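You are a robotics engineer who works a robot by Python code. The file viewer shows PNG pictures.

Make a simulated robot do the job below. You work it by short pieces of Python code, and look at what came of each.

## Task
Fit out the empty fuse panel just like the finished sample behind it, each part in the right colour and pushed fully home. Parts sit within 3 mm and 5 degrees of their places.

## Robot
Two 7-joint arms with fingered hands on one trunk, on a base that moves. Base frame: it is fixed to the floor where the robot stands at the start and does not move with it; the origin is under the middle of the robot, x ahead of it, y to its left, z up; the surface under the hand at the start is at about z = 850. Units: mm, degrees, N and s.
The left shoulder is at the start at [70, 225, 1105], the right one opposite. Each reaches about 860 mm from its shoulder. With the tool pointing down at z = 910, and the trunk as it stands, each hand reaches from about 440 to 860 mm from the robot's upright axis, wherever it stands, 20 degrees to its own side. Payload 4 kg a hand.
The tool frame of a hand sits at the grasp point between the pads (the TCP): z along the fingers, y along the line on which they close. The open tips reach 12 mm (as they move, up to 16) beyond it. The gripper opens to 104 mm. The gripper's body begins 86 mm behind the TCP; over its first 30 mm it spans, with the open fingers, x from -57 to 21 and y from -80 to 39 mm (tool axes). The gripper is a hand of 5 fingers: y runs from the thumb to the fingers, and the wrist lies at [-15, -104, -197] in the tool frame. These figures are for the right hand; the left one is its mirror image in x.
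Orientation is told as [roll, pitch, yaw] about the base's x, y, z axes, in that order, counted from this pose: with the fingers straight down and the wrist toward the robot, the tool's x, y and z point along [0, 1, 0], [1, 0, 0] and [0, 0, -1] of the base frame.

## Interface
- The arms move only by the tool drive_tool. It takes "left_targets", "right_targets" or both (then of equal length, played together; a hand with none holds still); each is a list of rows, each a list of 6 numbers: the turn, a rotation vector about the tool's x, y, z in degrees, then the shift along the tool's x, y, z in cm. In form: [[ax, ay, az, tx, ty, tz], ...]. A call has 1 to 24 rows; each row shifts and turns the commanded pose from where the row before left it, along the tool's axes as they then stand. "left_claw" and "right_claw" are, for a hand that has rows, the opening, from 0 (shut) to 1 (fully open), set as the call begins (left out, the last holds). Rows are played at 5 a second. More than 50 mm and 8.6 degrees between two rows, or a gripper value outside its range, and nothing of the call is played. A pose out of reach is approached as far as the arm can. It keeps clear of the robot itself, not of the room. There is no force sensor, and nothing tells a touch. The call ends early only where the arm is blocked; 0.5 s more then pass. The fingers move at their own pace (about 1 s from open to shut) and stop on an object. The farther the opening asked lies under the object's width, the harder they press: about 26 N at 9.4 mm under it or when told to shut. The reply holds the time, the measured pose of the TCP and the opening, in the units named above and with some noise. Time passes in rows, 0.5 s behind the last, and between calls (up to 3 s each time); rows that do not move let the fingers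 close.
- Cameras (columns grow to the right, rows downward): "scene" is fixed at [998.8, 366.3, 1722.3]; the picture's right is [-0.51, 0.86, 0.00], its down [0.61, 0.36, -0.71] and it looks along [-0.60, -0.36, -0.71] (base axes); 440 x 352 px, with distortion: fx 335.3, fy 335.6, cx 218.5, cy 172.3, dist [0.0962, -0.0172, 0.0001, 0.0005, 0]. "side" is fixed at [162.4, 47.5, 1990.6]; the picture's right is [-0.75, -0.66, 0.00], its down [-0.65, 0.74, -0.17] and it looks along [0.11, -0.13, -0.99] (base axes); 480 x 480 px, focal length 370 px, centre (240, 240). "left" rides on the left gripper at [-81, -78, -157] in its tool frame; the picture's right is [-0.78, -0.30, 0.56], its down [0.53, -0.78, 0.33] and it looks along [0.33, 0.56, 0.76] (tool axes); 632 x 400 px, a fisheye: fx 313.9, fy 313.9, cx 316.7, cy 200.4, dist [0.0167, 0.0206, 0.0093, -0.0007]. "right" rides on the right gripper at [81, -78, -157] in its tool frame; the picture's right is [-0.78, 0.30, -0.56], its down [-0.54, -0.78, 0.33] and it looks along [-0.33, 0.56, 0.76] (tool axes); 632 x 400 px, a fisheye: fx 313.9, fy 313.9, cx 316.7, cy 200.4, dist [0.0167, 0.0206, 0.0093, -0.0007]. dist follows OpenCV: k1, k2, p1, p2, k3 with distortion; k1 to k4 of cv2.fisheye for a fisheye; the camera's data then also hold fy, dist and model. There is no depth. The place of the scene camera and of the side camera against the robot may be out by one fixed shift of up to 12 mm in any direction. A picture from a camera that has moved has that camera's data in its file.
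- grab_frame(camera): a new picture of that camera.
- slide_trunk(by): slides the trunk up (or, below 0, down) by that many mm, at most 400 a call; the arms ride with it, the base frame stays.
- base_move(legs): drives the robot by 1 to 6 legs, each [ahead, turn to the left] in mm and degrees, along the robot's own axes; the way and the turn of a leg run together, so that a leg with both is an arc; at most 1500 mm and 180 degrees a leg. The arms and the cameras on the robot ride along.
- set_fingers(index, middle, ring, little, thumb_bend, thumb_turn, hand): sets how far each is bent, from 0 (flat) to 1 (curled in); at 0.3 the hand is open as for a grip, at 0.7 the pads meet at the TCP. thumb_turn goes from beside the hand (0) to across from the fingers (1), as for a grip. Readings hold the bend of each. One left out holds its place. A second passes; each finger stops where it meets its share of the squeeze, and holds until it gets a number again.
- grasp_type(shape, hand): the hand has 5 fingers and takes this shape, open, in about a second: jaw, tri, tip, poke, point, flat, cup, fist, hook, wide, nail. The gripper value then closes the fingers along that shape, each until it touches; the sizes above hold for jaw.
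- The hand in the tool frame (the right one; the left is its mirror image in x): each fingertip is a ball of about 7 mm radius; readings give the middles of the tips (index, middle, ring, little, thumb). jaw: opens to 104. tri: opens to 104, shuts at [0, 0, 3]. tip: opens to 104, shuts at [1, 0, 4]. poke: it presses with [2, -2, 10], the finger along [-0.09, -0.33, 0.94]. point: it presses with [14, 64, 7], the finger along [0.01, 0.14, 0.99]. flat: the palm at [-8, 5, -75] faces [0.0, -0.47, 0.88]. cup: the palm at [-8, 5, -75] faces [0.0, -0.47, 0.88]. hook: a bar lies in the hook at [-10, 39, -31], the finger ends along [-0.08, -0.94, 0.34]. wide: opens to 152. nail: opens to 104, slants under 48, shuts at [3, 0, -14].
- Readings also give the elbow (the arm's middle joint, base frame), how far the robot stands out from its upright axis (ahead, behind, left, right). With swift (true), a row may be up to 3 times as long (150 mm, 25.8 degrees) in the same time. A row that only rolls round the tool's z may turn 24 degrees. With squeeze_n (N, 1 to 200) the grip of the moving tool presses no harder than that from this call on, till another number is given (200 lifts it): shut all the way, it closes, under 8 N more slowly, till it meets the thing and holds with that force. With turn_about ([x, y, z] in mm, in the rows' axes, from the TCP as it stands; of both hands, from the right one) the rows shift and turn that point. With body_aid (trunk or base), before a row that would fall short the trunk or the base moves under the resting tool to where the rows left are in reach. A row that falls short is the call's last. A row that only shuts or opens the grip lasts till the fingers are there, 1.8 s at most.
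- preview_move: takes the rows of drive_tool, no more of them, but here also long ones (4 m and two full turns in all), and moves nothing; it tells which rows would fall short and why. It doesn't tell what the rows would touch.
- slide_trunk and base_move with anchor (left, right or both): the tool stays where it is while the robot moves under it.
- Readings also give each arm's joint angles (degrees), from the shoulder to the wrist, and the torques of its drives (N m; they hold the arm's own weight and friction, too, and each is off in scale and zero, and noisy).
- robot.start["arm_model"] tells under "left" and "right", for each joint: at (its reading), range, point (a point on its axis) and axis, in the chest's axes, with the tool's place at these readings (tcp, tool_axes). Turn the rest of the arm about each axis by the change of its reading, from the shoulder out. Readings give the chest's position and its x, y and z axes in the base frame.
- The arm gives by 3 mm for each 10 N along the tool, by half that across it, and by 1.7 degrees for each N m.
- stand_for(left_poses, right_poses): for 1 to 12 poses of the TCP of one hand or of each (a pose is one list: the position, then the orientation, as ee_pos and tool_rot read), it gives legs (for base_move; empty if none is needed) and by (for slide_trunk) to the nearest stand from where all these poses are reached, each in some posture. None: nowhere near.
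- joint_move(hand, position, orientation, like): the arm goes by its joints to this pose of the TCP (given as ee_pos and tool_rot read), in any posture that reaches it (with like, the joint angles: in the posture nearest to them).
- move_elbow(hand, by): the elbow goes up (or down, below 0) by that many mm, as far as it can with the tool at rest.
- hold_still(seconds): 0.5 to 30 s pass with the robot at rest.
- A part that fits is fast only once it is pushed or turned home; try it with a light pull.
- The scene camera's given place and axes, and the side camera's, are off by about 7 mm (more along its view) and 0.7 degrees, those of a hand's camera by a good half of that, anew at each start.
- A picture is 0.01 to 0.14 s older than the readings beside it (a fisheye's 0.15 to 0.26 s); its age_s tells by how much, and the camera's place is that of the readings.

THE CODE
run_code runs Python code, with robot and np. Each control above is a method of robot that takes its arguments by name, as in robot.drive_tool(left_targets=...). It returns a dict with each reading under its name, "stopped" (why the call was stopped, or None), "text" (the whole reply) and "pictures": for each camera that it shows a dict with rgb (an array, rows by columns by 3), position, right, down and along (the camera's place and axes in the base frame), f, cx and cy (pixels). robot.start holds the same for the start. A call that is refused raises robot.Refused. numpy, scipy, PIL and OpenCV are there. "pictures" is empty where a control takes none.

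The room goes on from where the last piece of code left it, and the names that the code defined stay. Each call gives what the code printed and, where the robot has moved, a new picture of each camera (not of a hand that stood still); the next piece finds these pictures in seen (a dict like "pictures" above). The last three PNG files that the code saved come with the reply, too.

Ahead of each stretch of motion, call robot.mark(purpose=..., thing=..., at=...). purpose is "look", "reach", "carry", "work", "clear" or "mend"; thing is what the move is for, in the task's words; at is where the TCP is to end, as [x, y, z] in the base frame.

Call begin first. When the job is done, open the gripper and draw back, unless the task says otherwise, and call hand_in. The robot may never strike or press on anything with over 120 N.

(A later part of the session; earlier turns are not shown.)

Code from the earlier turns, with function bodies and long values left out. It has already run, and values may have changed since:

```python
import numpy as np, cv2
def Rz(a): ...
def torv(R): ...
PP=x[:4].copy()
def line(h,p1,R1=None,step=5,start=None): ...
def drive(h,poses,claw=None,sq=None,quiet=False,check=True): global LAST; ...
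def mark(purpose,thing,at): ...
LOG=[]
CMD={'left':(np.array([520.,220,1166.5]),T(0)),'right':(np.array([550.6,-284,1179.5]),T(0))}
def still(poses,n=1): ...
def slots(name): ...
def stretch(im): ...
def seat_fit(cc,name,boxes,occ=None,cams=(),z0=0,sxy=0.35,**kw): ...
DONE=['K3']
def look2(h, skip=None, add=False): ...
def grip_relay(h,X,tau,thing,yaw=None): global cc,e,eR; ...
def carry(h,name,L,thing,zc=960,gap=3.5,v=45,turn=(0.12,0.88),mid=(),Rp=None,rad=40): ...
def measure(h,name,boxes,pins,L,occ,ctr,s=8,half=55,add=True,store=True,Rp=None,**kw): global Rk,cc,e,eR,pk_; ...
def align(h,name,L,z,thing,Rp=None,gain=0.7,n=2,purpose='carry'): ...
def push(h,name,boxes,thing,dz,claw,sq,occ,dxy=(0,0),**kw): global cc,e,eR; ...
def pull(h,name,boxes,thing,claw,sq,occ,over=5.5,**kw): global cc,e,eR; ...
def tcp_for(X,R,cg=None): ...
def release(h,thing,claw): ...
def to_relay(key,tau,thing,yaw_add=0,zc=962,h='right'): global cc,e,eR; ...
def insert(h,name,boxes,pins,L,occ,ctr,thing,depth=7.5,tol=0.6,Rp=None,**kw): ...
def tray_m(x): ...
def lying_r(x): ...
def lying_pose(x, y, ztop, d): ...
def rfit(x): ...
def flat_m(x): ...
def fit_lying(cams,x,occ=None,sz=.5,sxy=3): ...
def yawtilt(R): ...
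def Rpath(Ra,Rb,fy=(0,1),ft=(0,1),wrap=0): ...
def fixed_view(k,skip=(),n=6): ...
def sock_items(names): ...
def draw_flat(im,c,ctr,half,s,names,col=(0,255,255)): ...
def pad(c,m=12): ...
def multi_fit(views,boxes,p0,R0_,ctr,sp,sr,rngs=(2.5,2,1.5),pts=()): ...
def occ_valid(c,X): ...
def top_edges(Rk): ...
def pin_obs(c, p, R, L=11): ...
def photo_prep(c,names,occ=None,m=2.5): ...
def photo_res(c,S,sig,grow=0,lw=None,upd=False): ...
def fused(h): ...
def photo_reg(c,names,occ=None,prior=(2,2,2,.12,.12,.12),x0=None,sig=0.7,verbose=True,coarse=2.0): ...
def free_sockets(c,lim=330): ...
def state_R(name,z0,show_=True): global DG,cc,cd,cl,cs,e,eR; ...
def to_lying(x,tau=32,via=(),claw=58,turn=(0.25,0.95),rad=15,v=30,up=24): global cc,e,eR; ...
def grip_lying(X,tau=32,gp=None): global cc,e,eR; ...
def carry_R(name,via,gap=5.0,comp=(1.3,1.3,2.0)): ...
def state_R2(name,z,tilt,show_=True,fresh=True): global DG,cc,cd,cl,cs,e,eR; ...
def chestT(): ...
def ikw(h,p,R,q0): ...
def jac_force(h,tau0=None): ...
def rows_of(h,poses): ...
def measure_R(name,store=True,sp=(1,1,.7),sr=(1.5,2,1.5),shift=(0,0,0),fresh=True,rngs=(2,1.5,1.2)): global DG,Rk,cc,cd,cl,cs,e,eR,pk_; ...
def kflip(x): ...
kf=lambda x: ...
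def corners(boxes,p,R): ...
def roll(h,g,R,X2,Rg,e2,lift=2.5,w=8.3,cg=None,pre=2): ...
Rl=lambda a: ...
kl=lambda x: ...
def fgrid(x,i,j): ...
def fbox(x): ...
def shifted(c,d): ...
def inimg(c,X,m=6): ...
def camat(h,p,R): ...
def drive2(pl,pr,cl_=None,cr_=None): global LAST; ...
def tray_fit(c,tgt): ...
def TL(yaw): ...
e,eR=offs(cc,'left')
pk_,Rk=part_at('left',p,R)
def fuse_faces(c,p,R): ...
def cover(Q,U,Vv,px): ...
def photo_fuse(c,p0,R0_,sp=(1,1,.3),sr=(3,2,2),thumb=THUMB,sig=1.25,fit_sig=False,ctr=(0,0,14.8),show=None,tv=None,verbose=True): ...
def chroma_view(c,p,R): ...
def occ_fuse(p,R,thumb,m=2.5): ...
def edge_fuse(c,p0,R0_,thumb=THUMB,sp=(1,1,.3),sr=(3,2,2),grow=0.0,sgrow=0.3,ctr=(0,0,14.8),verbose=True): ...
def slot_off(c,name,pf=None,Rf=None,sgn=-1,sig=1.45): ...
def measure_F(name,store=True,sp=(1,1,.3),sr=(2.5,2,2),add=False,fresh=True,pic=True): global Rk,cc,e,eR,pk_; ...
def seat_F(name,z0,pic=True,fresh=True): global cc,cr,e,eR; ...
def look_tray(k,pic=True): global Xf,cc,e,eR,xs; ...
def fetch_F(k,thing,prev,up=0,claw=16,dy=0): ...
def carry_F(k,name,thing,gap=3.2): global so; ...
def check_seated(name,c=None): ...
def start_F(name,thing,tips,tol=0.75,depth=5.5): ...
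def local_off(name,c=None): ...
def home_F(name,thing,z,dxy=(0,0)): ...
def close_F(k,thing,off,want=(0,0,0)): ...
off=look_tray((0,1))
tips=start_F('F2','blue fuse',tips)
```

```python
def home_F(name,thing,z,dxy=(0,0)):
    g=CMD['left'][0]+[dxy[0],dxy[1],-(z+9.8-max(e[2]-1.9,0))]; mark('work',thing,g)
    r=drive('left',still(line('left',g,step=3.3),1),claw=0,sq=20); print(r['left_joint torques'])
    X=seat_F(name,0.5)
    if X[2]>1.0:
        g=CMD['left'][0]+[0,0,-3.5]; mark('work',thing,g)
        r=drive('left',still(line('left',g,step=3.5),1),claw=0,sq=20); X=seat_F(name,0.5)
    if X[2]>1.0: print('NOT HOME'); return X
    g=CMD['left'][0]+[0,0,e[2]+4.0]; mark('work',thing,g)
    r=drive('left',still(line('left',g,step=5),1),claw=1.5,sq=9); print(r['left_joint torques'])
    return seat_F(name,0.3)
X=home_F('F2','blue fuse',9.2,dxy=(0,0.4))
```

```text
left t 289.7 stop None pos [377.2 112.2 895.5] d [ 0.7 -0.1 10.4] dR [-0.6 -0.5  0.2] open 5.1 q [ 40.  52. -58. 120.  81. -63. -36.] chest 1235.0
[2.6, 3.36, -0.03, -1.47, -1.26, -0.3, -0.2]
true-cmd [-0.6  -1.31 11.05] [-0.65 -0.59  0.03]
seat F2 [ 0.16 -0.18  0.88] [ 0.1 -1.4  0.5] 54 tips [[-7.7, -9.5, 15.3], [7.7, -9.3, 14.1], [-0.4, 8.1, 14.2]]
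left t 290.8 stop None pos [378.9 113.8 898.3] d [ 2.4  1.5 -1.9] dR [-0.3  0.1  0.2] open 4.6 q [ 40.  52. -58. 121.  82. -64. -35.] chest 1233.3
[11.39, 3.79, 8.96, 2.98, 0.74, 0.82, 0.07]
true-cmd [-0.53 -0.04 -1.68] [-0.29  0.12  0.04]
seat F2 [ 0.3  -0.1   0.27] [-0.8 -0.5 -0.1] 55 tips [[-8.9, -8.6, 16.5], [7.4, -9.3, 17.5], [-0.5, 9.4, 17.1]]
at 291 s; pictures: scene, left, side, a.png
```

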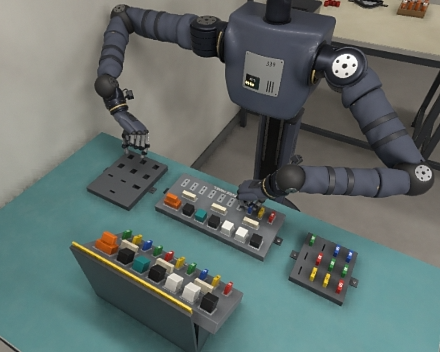

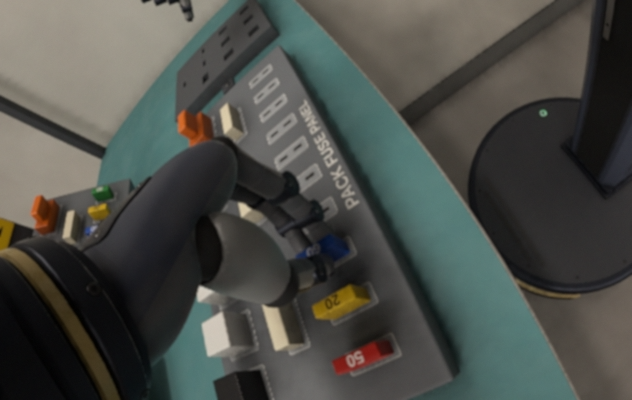

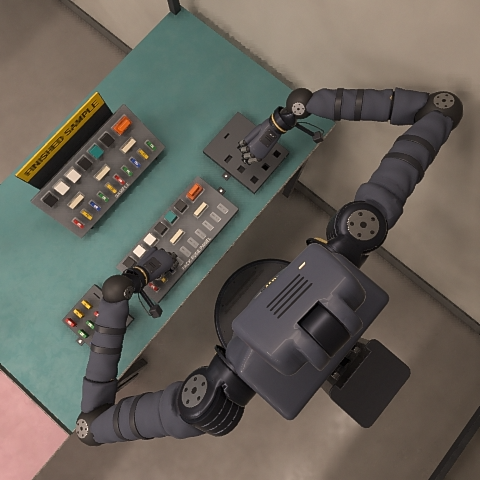

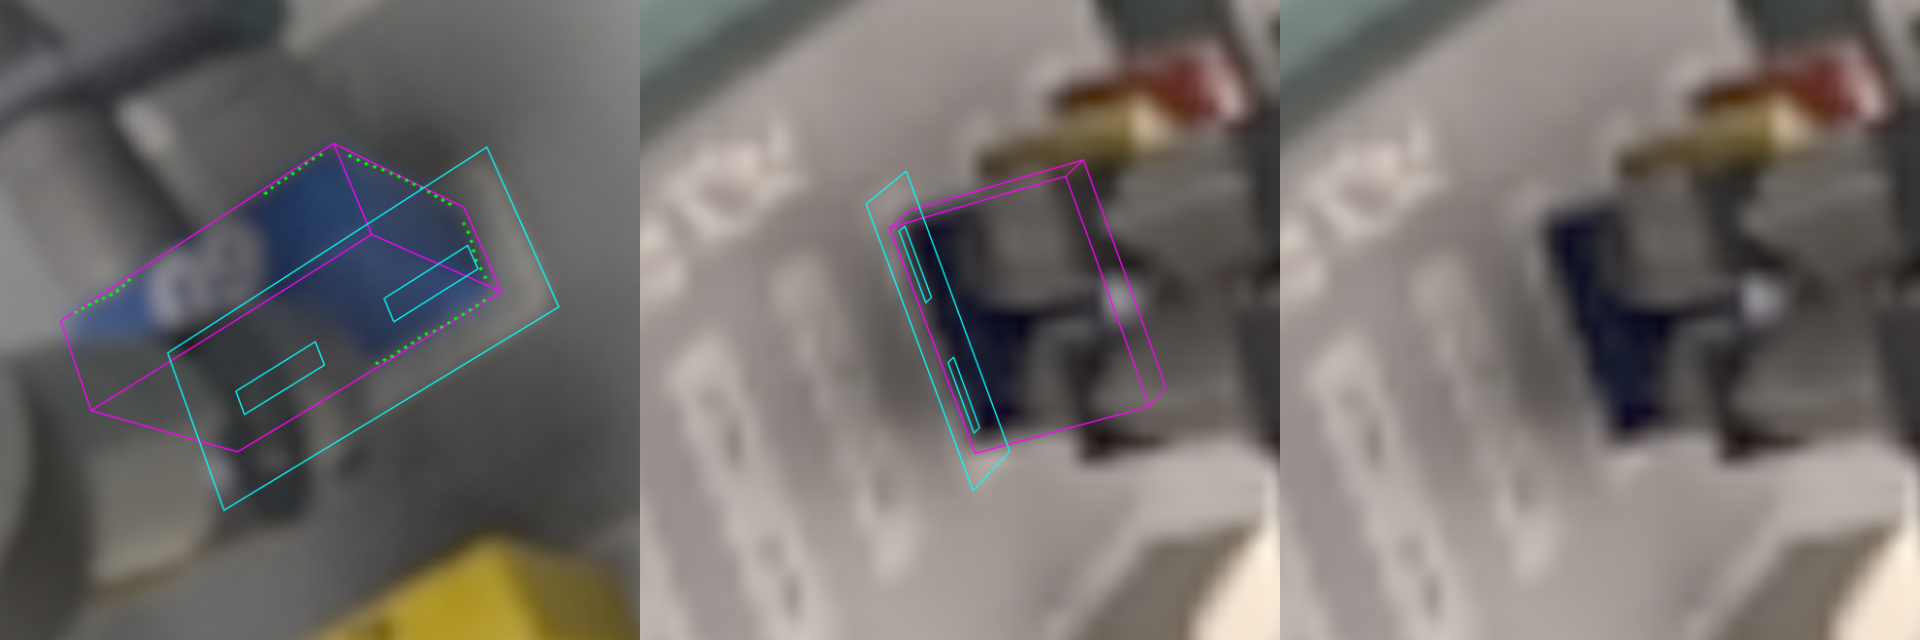

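```python
DONE.append('F2'); TOFF=np.array([0.0,-0.2,-0.8])
off=fetch_F((0,0),'green fuse','blue fuse')
assert abs(off).max()<3
close_F((0,0),'green fuse',off)
tips=carry_F((0,0),'F3','green fuse')
check_seated('F2'); local_off('F2')
```

```text
12
left t 294.6 stop None pos [388.9 314.  891.4] d [ 1.7 -0.2 -0.6] dR [ 0.3  0.1 -0.2] open 14.6 q [ 29.  77. -48. 106. 113. -62. -77.] chest 1236.5
true-cmd [-0.07 -0.96  0.46] [ 0.18  0.19 -0.3 ]
tray shift [-0.9  -1.43 -0.45 -0.03] n 5 tgt pts [28]
pinch off [0.82 0.26 0.11] tips [[-8.0, -15.7, 15.5], [8.4, -15.7, 15.3], [0.2, 15.8, 14.8]]
left t 296.2 stop None pos [388.7 314.4 891.4] d [ 1.5  0.2 -0.6] dR [ 0.3  0.1 -0.2] open 3.3 q [ 29.  77. -48. 106. 113. -62. -77.] chest 1236.5
true-cmd [ 0.06 -0.63  0.49] [ 0.19  0.17 -0.3 ]
tray shift [-1.05 -1.1   0.08 -0.07] n 5 tgt pts [26]
pinch off [ 1.11  0.25 -0.39] tips [[-8.6, -9.2, 14.2], [9.5, -9.5, 14.2], [0.6, 9.3, 14.8]]
edge fuse [ 0.21 -0.06 -0.01] [-0.98 -0.37  0.57] grow 0.05 sd [0.18 0.18 0.29 0.67 0.64 0.52 0.12] {1: (18, -0.06), 2: (16, -0.09), 4: (7, 0.28), 7: (1, 0.67), 8: (15, -0.13)}
held [-0.37 -0.71 18.13]
12
left t 299.1 stop None pos [379.1  77.3 909.3] d [ 1.1 -0.2 -0.8] dR [-0.1 -0.  -0.2] open 4.5 q [ 42.  47. -59. 120.  78. -65. -29.] chest 1236.9
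true-cmd [-0.25  0.52 -0.05] [-0.11  0.02 -0.13]
edge fuse [-0.32  0.87 -0.08] [-0.04 -1.61 -0.4 ] grow 0.08 sd [0.18 0.18 0.29 0.71 0.72 0.53 0.13] {1: (18, -0.05), 2: (15, -0.17), 4: (7, 0.16), 8: (14, -0.2)}
part vs socket [ 0.44  1.6  14.17] [-0.14 -1.6  -0.54] tips [0.75 1.57 3.18]
slot F3 [-0.86 -0.24  3.05] amp -80 rms 3.7 121
seated F2 [ 0.37 -0.13 -1.01] [-0.2  1.2  0.1] 93
local F2 [ 0.01  0.2  -0.  ] [-0.1  0.6  0.2] 93
at 299 s; pictures: scene, left, side, b.png, a.png
```

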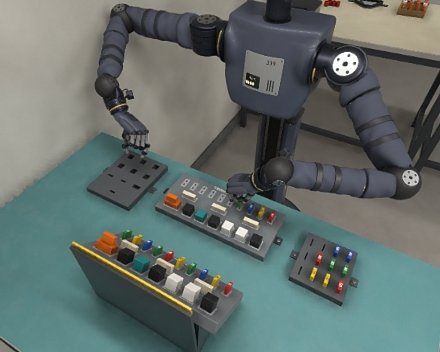

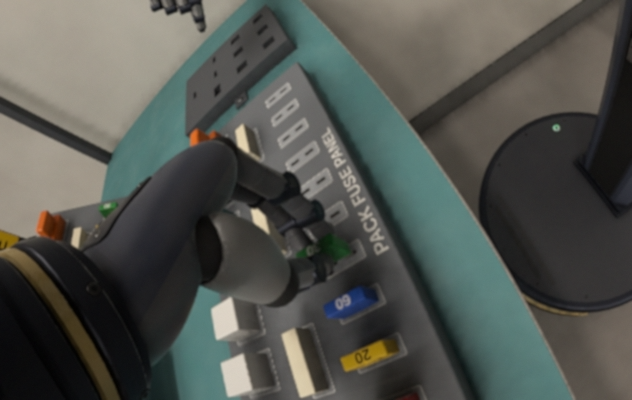

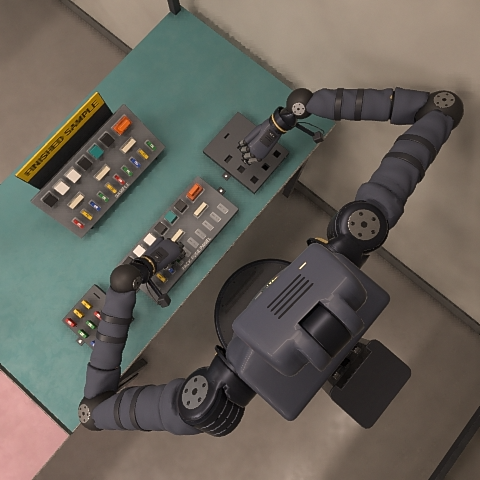

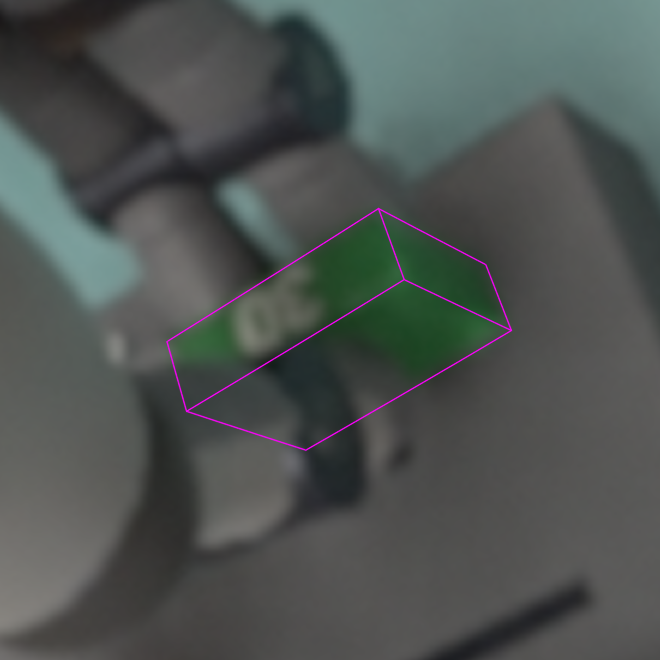

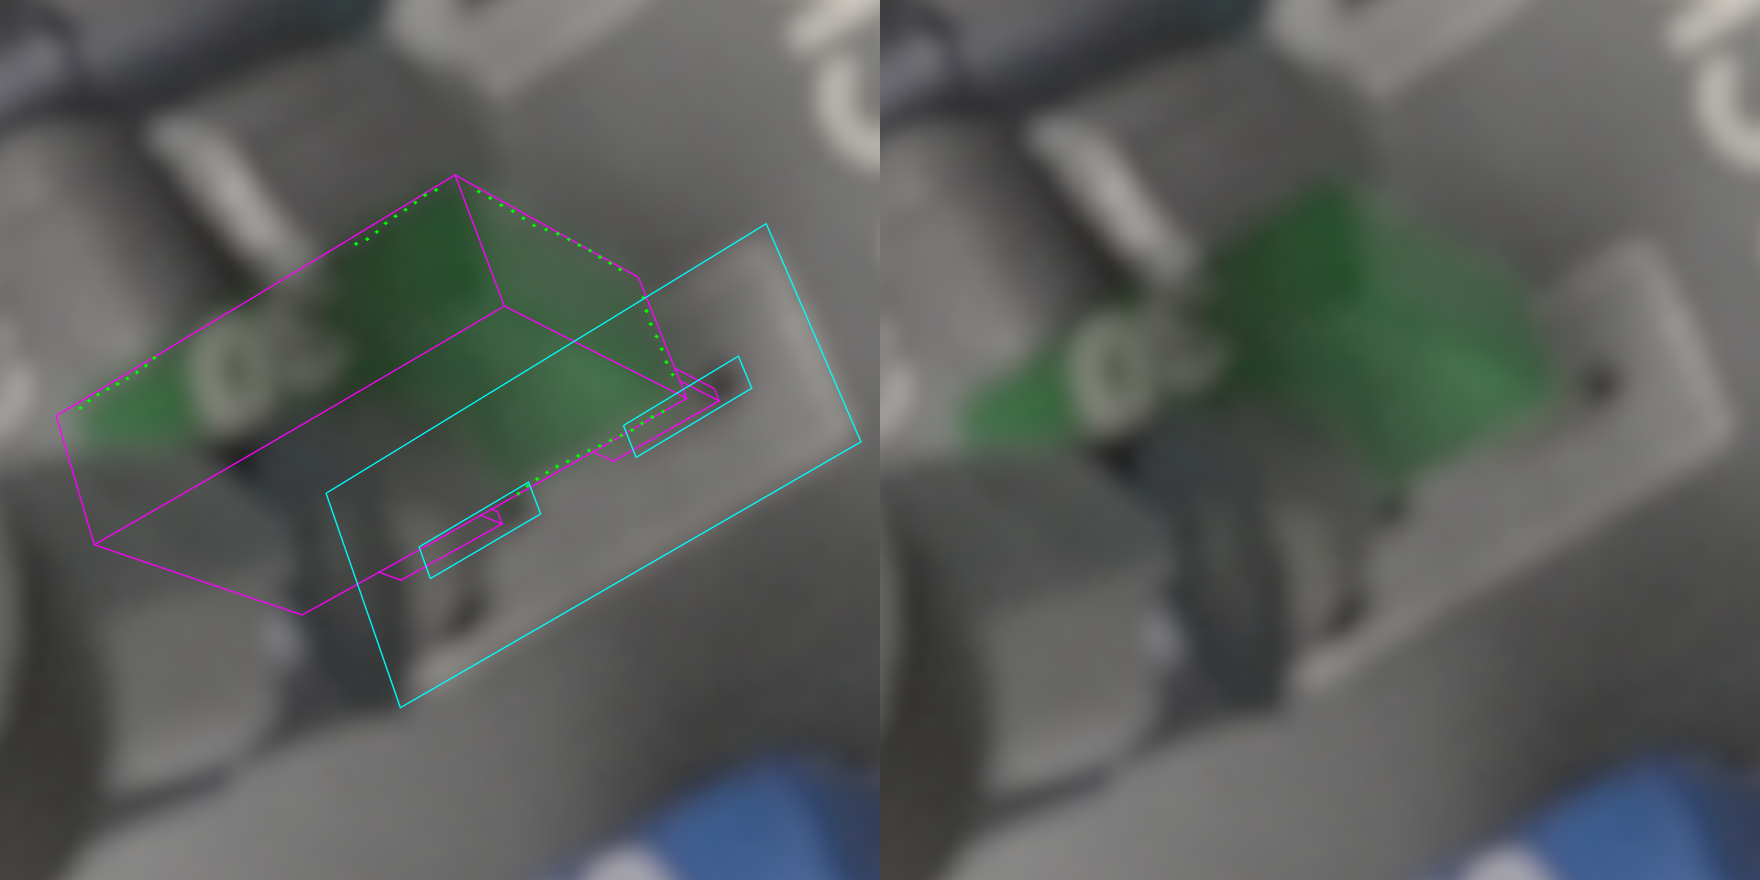

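```python
def insert_F(name,thing,tips):
    tips=start_F(name,thing,tips)
    X=seat_F(name,8,pic=False,fresh=False)
    if not (X[2]<10.2 and e[2]<3.3 and abs(torv(Rk@Rz(PP[3]).T)).max()<4): print('CHECK ENTRY'); return None
    return home_F(name,thing,min(X[2],9.3),dxy=(0,0.3))
X=insert_F('F3','green fuse',tips)
```

```text
true-cmd [-1.09  0.48  0.04] [-0.01  0.06 -0.24]
edge fuse [ 0.    0.27 -0.03] [-0.37 -0.25  0.43] grow 0.03 sd [0.15 0.13 0.19 0.62 0.67 0.51 0.12] {1: (18, 0.03), 2: (15, -0.1), 4: (7, 0.4), 8: (14, -0.15)}
part vs socket [-0.58  0.18 12.94] [-0.31 -0.68  0.17] tips [-0.44  0.12  1.94]
true-cmd [-0.25  0.7   0.31] [-0.11  0.16 -0.21]
edge fuse [-0.16 -0.   -0.01] [-0.38  0.51  0.17] grow 0.05 sd [0.14 0.13 0.19 0.62 0.61 0.47 0.12] {1: (18, -0.06), 2: (16, -0.05), 4: (7, -0.07), 8: (14, -0.04)}
part vs socket [ 0.78  0.1  12.56] [-0.58  0.41  0.24] tips [ 0.7  -0.01  1.56]
left t 301.7 stop None pos [379.1  76.8 902.5] d [0.4 1.2 1.4] dR [ 0.1 -0.1 -0.2] open 4.5 q [ 42.  46. -60. 119.  78. -65. -29.] chest 1235.3
[9.71, 2.17, 5.52, 2.2, -0.36, 0.75, -0.06]
true-cmd [-0.17  0.08  2.46] [-0.21 -0.09 -0.26]
edge fuse [ 0.2  -0.12  0.17] [1.26 0.05 0.81] grow 0.1 sd [0.3  0.39 0.7  0.83 0.79 0.58 0.14] {1: (18, -0.1), 2: (16, -0.16), 4: (7, 0.06), 8: (15, -0.19)}
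part vs socket [ 0.73 -0.33  7.81] [0.6  0.2  1.01] tips [ 0.69 -0.21 -3.19]
true-cmd [-0.17  0.08  2.46] [-0.21 -0.09 -0.26]
seat F3 [ 0.37 -0.06  8.49] [0.3 0.5 0.7] 56 tips [[-8.0, -10.7, 13.6], [10.4, -10.7, 13.2], [1.0, 7.9, 14.2]]
left t 303.4 stop None pos [377.9  76.1 894.3] d [-0.8  0.2 10.9] dR [-0.2 -0.4 -0.2] open 5.2 q [ 41.  46. -60. 118.  78. -64. -30.] chest 1235.5
[5.71, 2.61, 0.58, -1.81, -1.73, 0.26, -0.32]
true-cmd [-1.46 -0.02 11.86] [-0.39 -0.48 -0.24]
seat F3 [ 0.16 -0.19  0.89] [ 0.8 -1.2  0.5] 55 tips [[-7.8, -9.4, 13.3], [9.9, -9.5, 13.9], [-0.1, 8.2, 13.4]]
left t 304.4 stop None pos [378.8  76.3 896.1] d [ 0.1  0.4 -3.1] dR [ 0.1  0.1 -0.2] open 3.5 q [ 42.  46. -60. 119.  78. -65. -29.] chest 1235.3
[12.81, 1.3, 9.26, 3.72, 0.71, 1.63, 0.09]
true-cmd [-1.22  0.41 -2.55] [ 0.03  0.08 -0.27]
seat F3 [ 0.19 -0.16  0.48] [-0.2 -0.9  0.4] 54 tips [[-9.2, -10.6, 14.7], [7.8, -10.3, 14.7], [0.5, 10.2, 15.6]]
at 304 s; pictures: scene, left, side, b.png, a.png
```

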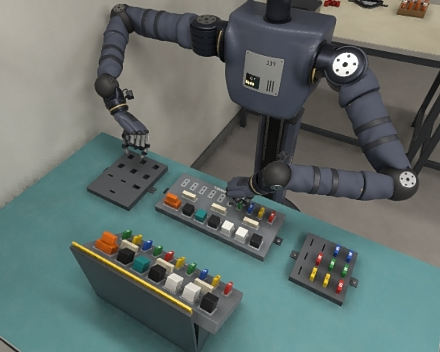

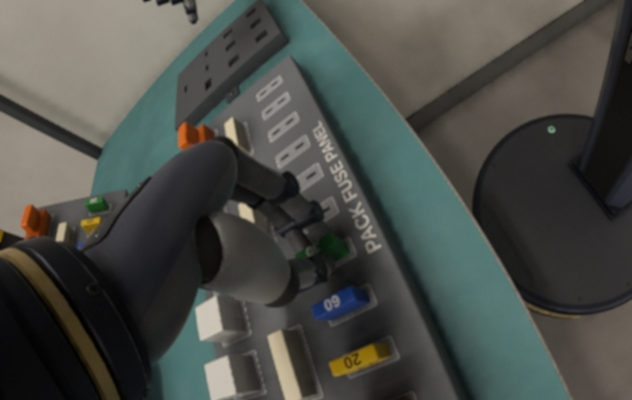

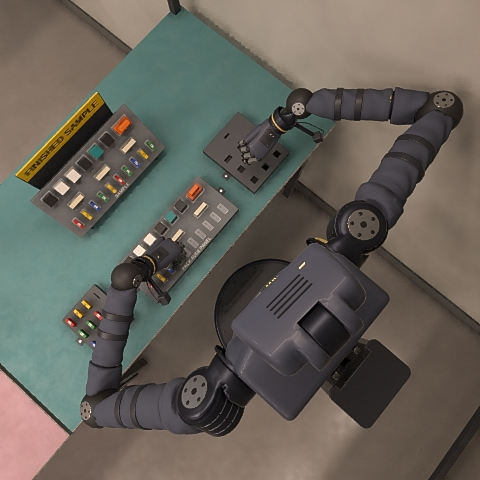

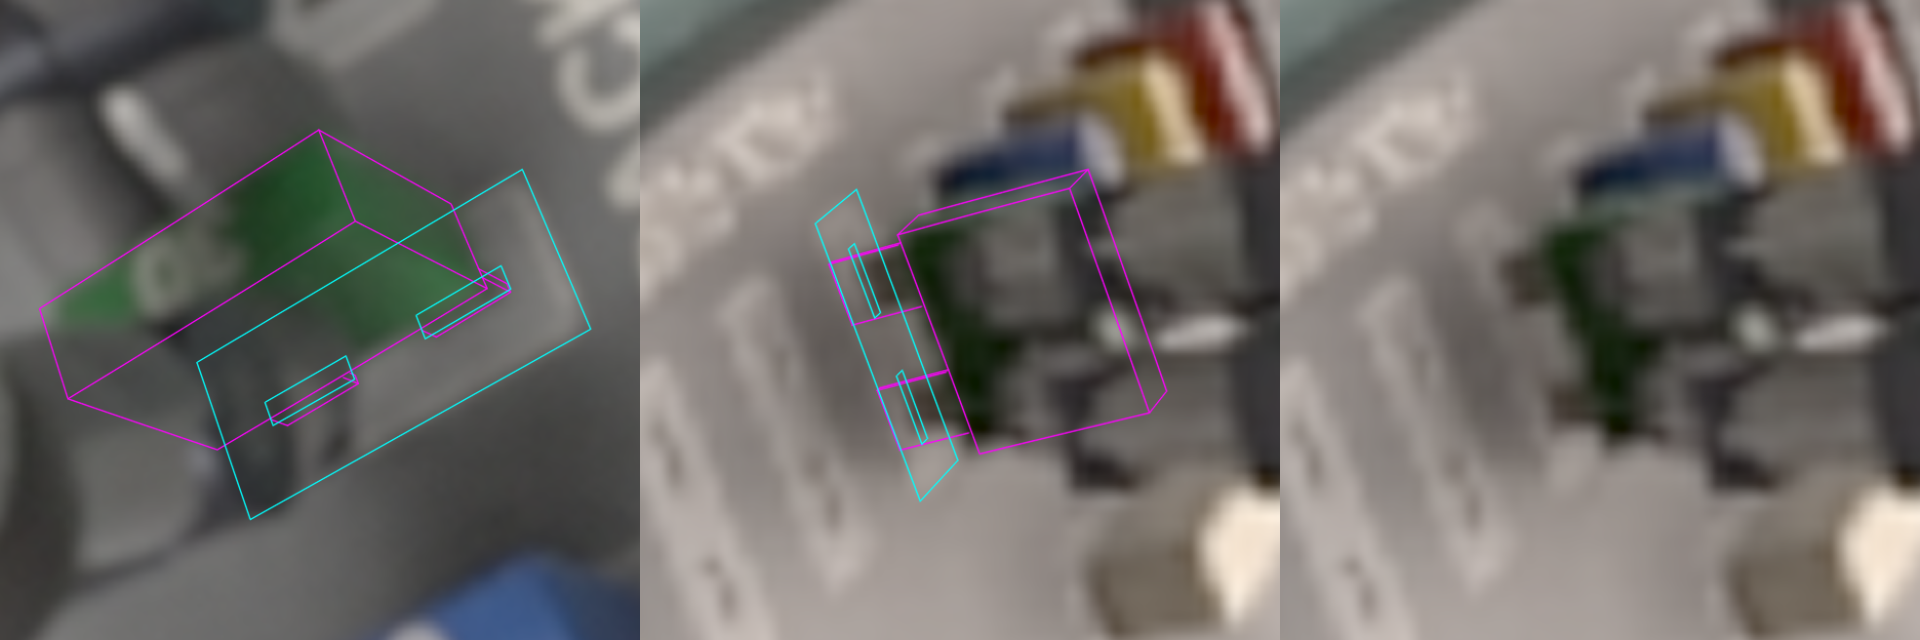

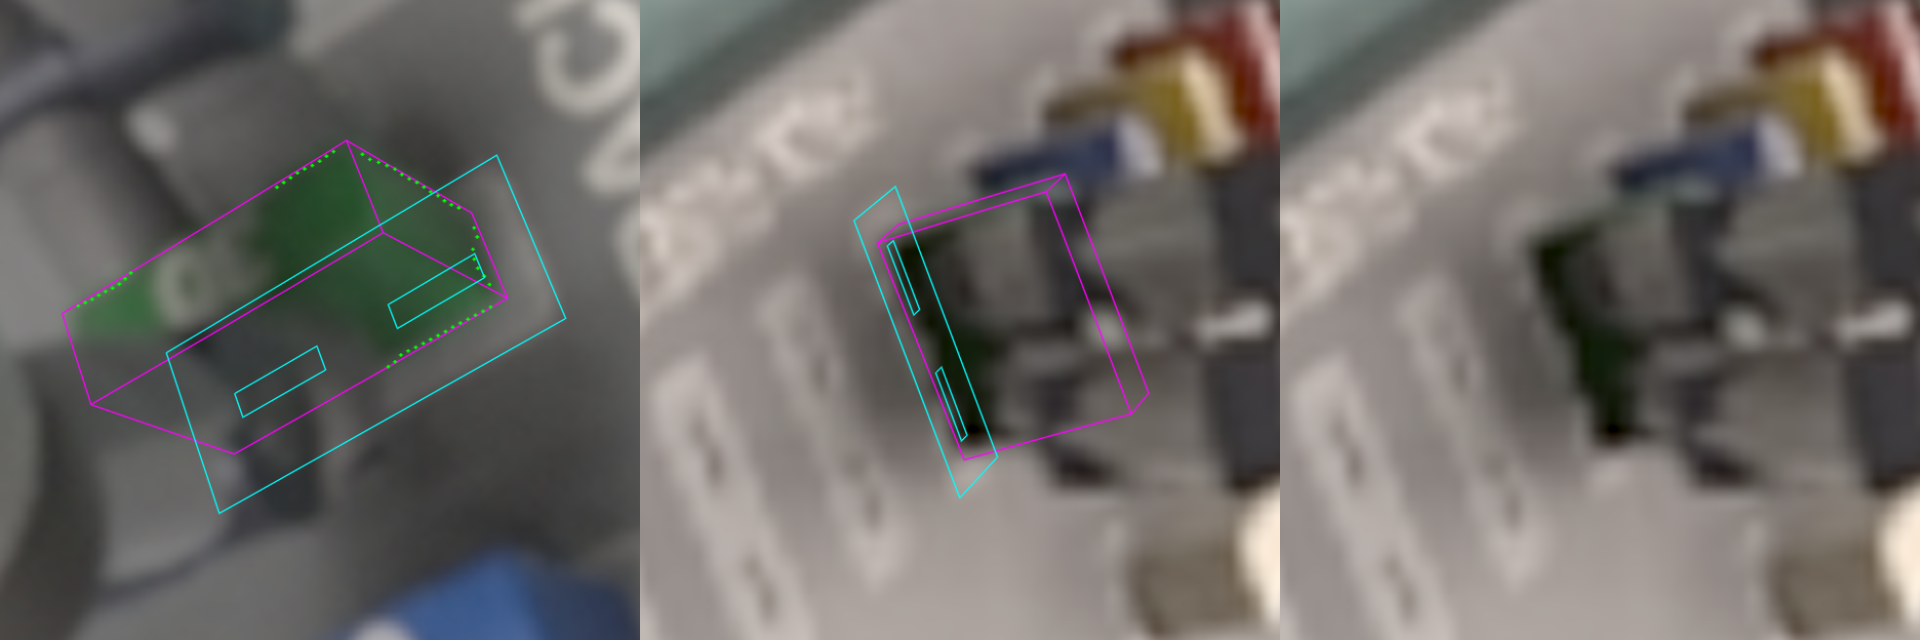

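```python
DONE.append('F3'); start_F.__defaults__=(1.0,5.5); PCOMP=np.array([-0.2,0.4,-0.1])
off=fetch_F((2,1),'yellow fuse','green fuse')
assert abs(off).max()<3
close_F((2,1),'yellow fuse',off)
tips=carry_F((2,1),'F4','yellow fuse')
check_seated('F3'); local_off('F3')
```

```text
14
left t 308.6 stop None pos [486.  351.1 891.2] d [-0.6  0.4 -0.8] dR [-0.2  0.2 -0. ] open 14.7 q [ 41.  61. -46.  81. 108. -78. -82.] chest 1234.6
true-cmd [-0.53  0.15 -0.07] [-0.15  0.24  0.  ]
tray shift [-0.34  0.33 -0.99 -0.12] n 7 tgt pts [27]
pinch off [-0.21 -0.39  0.12] tips [[-9.6, -16.2, 15.1], [7.6, -15.9, 15.0], [-0.5, 16.1, 15.4]]
left t 310.3 stop None pos [486.3 351.5 891.1] d [-0.3  0.8 -0.9] dR [-0.2  0.2 -0. ] open 3.2 q [ 41.  61. -46.  80. 108. -78. -82.] chest 1234.6
true-cmd [-0.35  0.38 -0.17] [-0.16  0.24  0.  ]
tray shift [-0.39  0.26 -0.72 -0.2 ] n 7 tgt pts [27]
pinch off [ 0.02 -0.1  -0.25] tips [[-9.7, -10.1, 15.1], [8.0, -11.4, 14.3], [0.2, 9.2, 15.1]]
edge fuse [ 0.24 -0.65  0.07] [-0.02 -0.44 -0.45] grow 0.12 sd [0.18 0.18 0.28 0.67 0.68 0.54 0.12] {1: (18, -0.13), 2: (14, -0.17), 4: (7, 0.39), 7: (1, 0.21), 8: (15, -0.3)}
held [ 0.78 -0.8  18.2 ]
14
left t 313.7 stop None pos [376.1  41.4 910.4] d [-1.6 -0.6  0.2] dR [ 0.   0.  -0.3] open 3.5 q [ 44.  42. -62. 120.  74. -64. -23.] chest 1234.2
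true-cmd [-1.8   0.15  0.69] [-0.06  0.07 -0.37]
edge fuse [-0.23  0.18 -0.07] [-1.38 -0.19  0.52] grow -0.03 sd [0.17 0.18 0.29 0.65 0.69 0.54 0.11] {1: (18, 0.06), 2: (14, 0.03), 4: (7, 0.18), 7: (1, 0.22), 8: (15, -0.0)}
part vs socket [-1.5  -0.6  14.92] [-1.44 -0.12  0.15] tips [-1.48 -0.88  3.92]
slot F4 [-0.09 -0.25  3.97] amp -77 rms 2.2 160
seated F3 [ 0.49 -0.04 -0.66] [1.  0.5 0.3] 94
local F3 [ 0.28  0.16 -0.  ] [1.  0.  0.4] 94
at 314 s; pictures: scene, left, side, b.png, a.png
```

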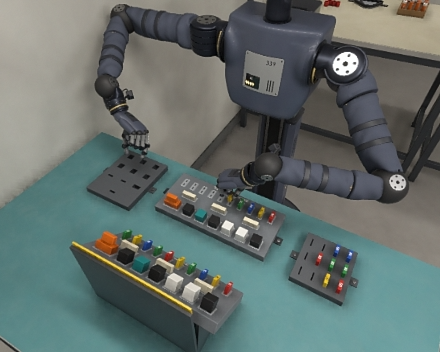

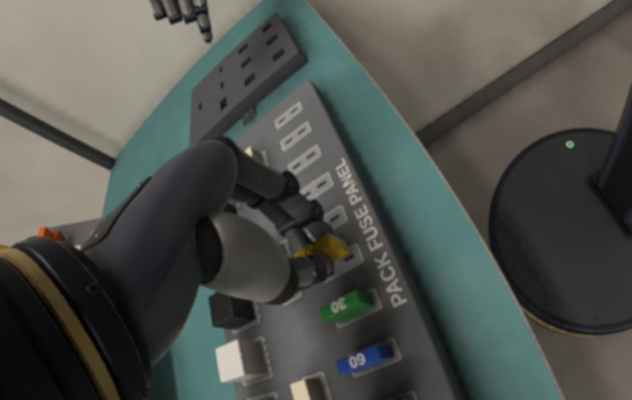

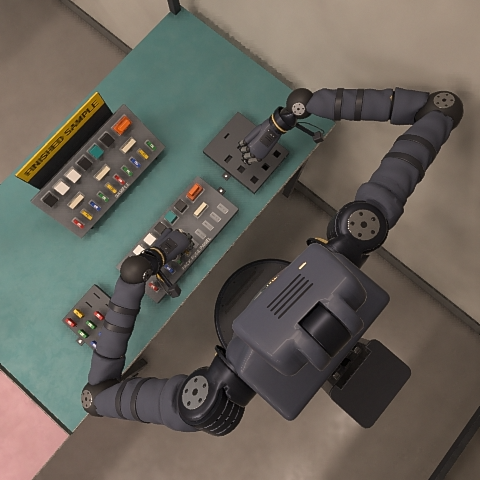

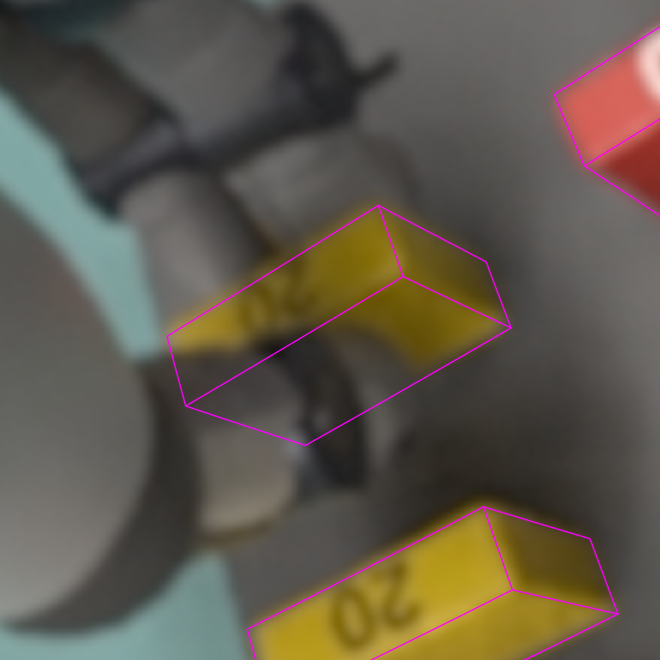

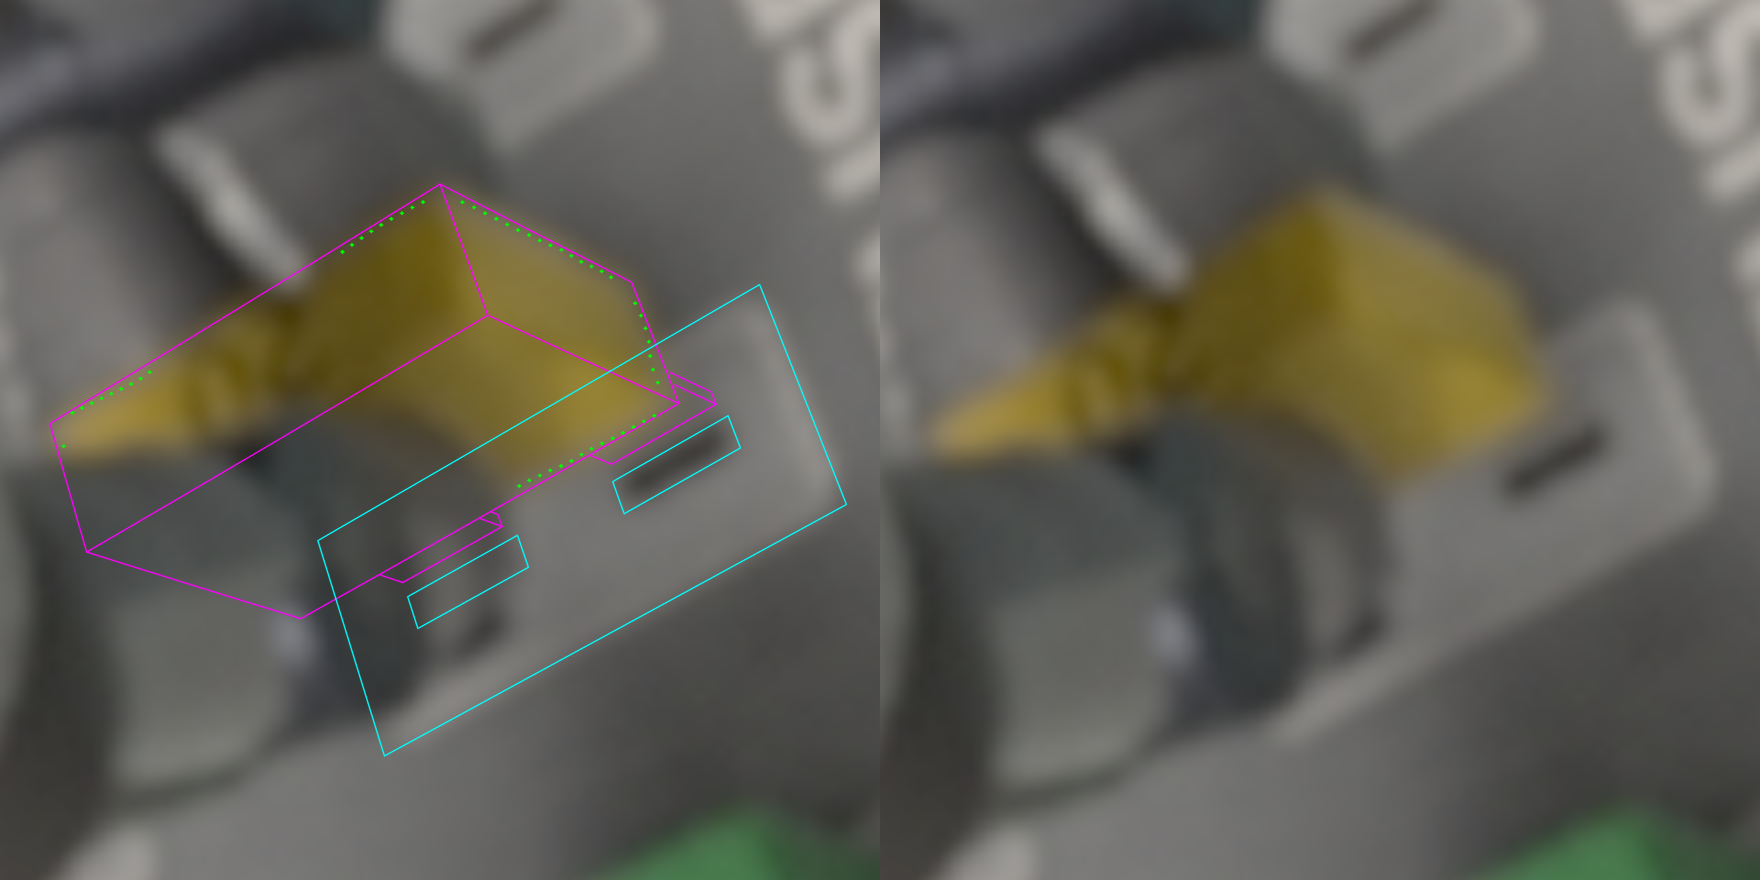

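```python
SO=np.array([0.15,-0.05,0])
X=insert_F('F4','yellow fuse',tips)
```

```text
true-cmd [-1.54  0.13  0.95] [-0.26  0.26 -0.27]
edge fuse [ 0.05  0.01 -0.01] [-0.3  -0.18  0.23] grow 0.0 sd [0.14 0.13 0.19 0.59 0.61 0.49 0.11] {1: (18, 0.04), 2: (14, -0.06), 4: (7, 0.18), 7: (1, 0.37), 8: (14, -0.08)}
part vs socket [ 0.43 -0.12 13.87] [-0.94 -0.03  0.37] tips [ 0.44 -0.3   2.87]
left t 315.5 stop None pos [378.2  43.6 900.9] d [-0.9  1.1  0.4] dR [-0.2  0.2 -0.2] open 3.5 q [ 44.  41. -63. 119.  73. -64. -24.] chest 1234.2
[10.74, 1.14, 6.79, 2.27, -0.16, 0.78, -0.04]
true-cmd [0.21 0.37 1.33] [-0.22  0.06 -0.24]
edge fuse [ 0.1  -0.06  0.02] [1.   0.85 0.  ] grow 0.08 sd [0.32 0.39 0.68 0.79 0.78 0.59 0.13] {1: (18, -0.11), 2: (14, -0.18), 4: (7, 0.17), 7: (1, 0.57), 8: (15, -0.13)}
part vs socket [1.84 0.58 5.9 ] [0.1  0.62 0.41] tips [ 1.72  0.6  -5.1 ]
true-cmd [0.21 0.37 1.33] [-0.22  0.06 -0.24]
seat F4 [0.98 0.32 5.63] [-0.2  3.4 -1.6] 55 tips [[-6.7, -9.9, 15.1], [9.2, -9.1, 14.0], [0.8, 10.0, 15.5]]
left t 317.0 stop None pos [378.3  42.9 894.3] d [-0.8  0.1  9.2] dR [-0.4 -0.2 -0.2] open 3.2 q [ 43.  41. -63. 118.  72. -63. -24.] chest 1234.6
[6.49, 2.45, 2.25, -0.5, -1.13, 0.14, -0.2]
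true-cmd [-2.05 -0.93  9.87] [-0.49 -0.16 -0.32]
seat F4 [ 0.26 -0.12  0.05] [ 0.8 -0.9  0.3] 54 tips [[-11.0, -8.1, 13.8], [7.5, -8.2, 14.5], [-0.7, 9.4, 14.2]]
left t 318.2 stop None pos [378.5  43.2 895.8] d [-0.6  0.4 -3.1] dR [-0.1  0.4 -0.1] open 2.6 q [ 43.  41. -63. 119.  73. -64. -24.] chest 1235.0
[12.9, 0.77, 9.76, 4.17, 0.31, 1.71, 0.03]
true-cmd [-1.26 -0.9  -2.36] [-0.21  0.26 -0.3 ]
seat F4 [ 0.21 -0.16  0.29] [ 0.2 -0.6  0.4] 56 tips [[-9.5, -9.9, 14.1], [9.2, -9.8, 14.9], [0.1, 9.5, 15.6]]
at 318 s; pictures: scene, left, side, b.png, a.png
```

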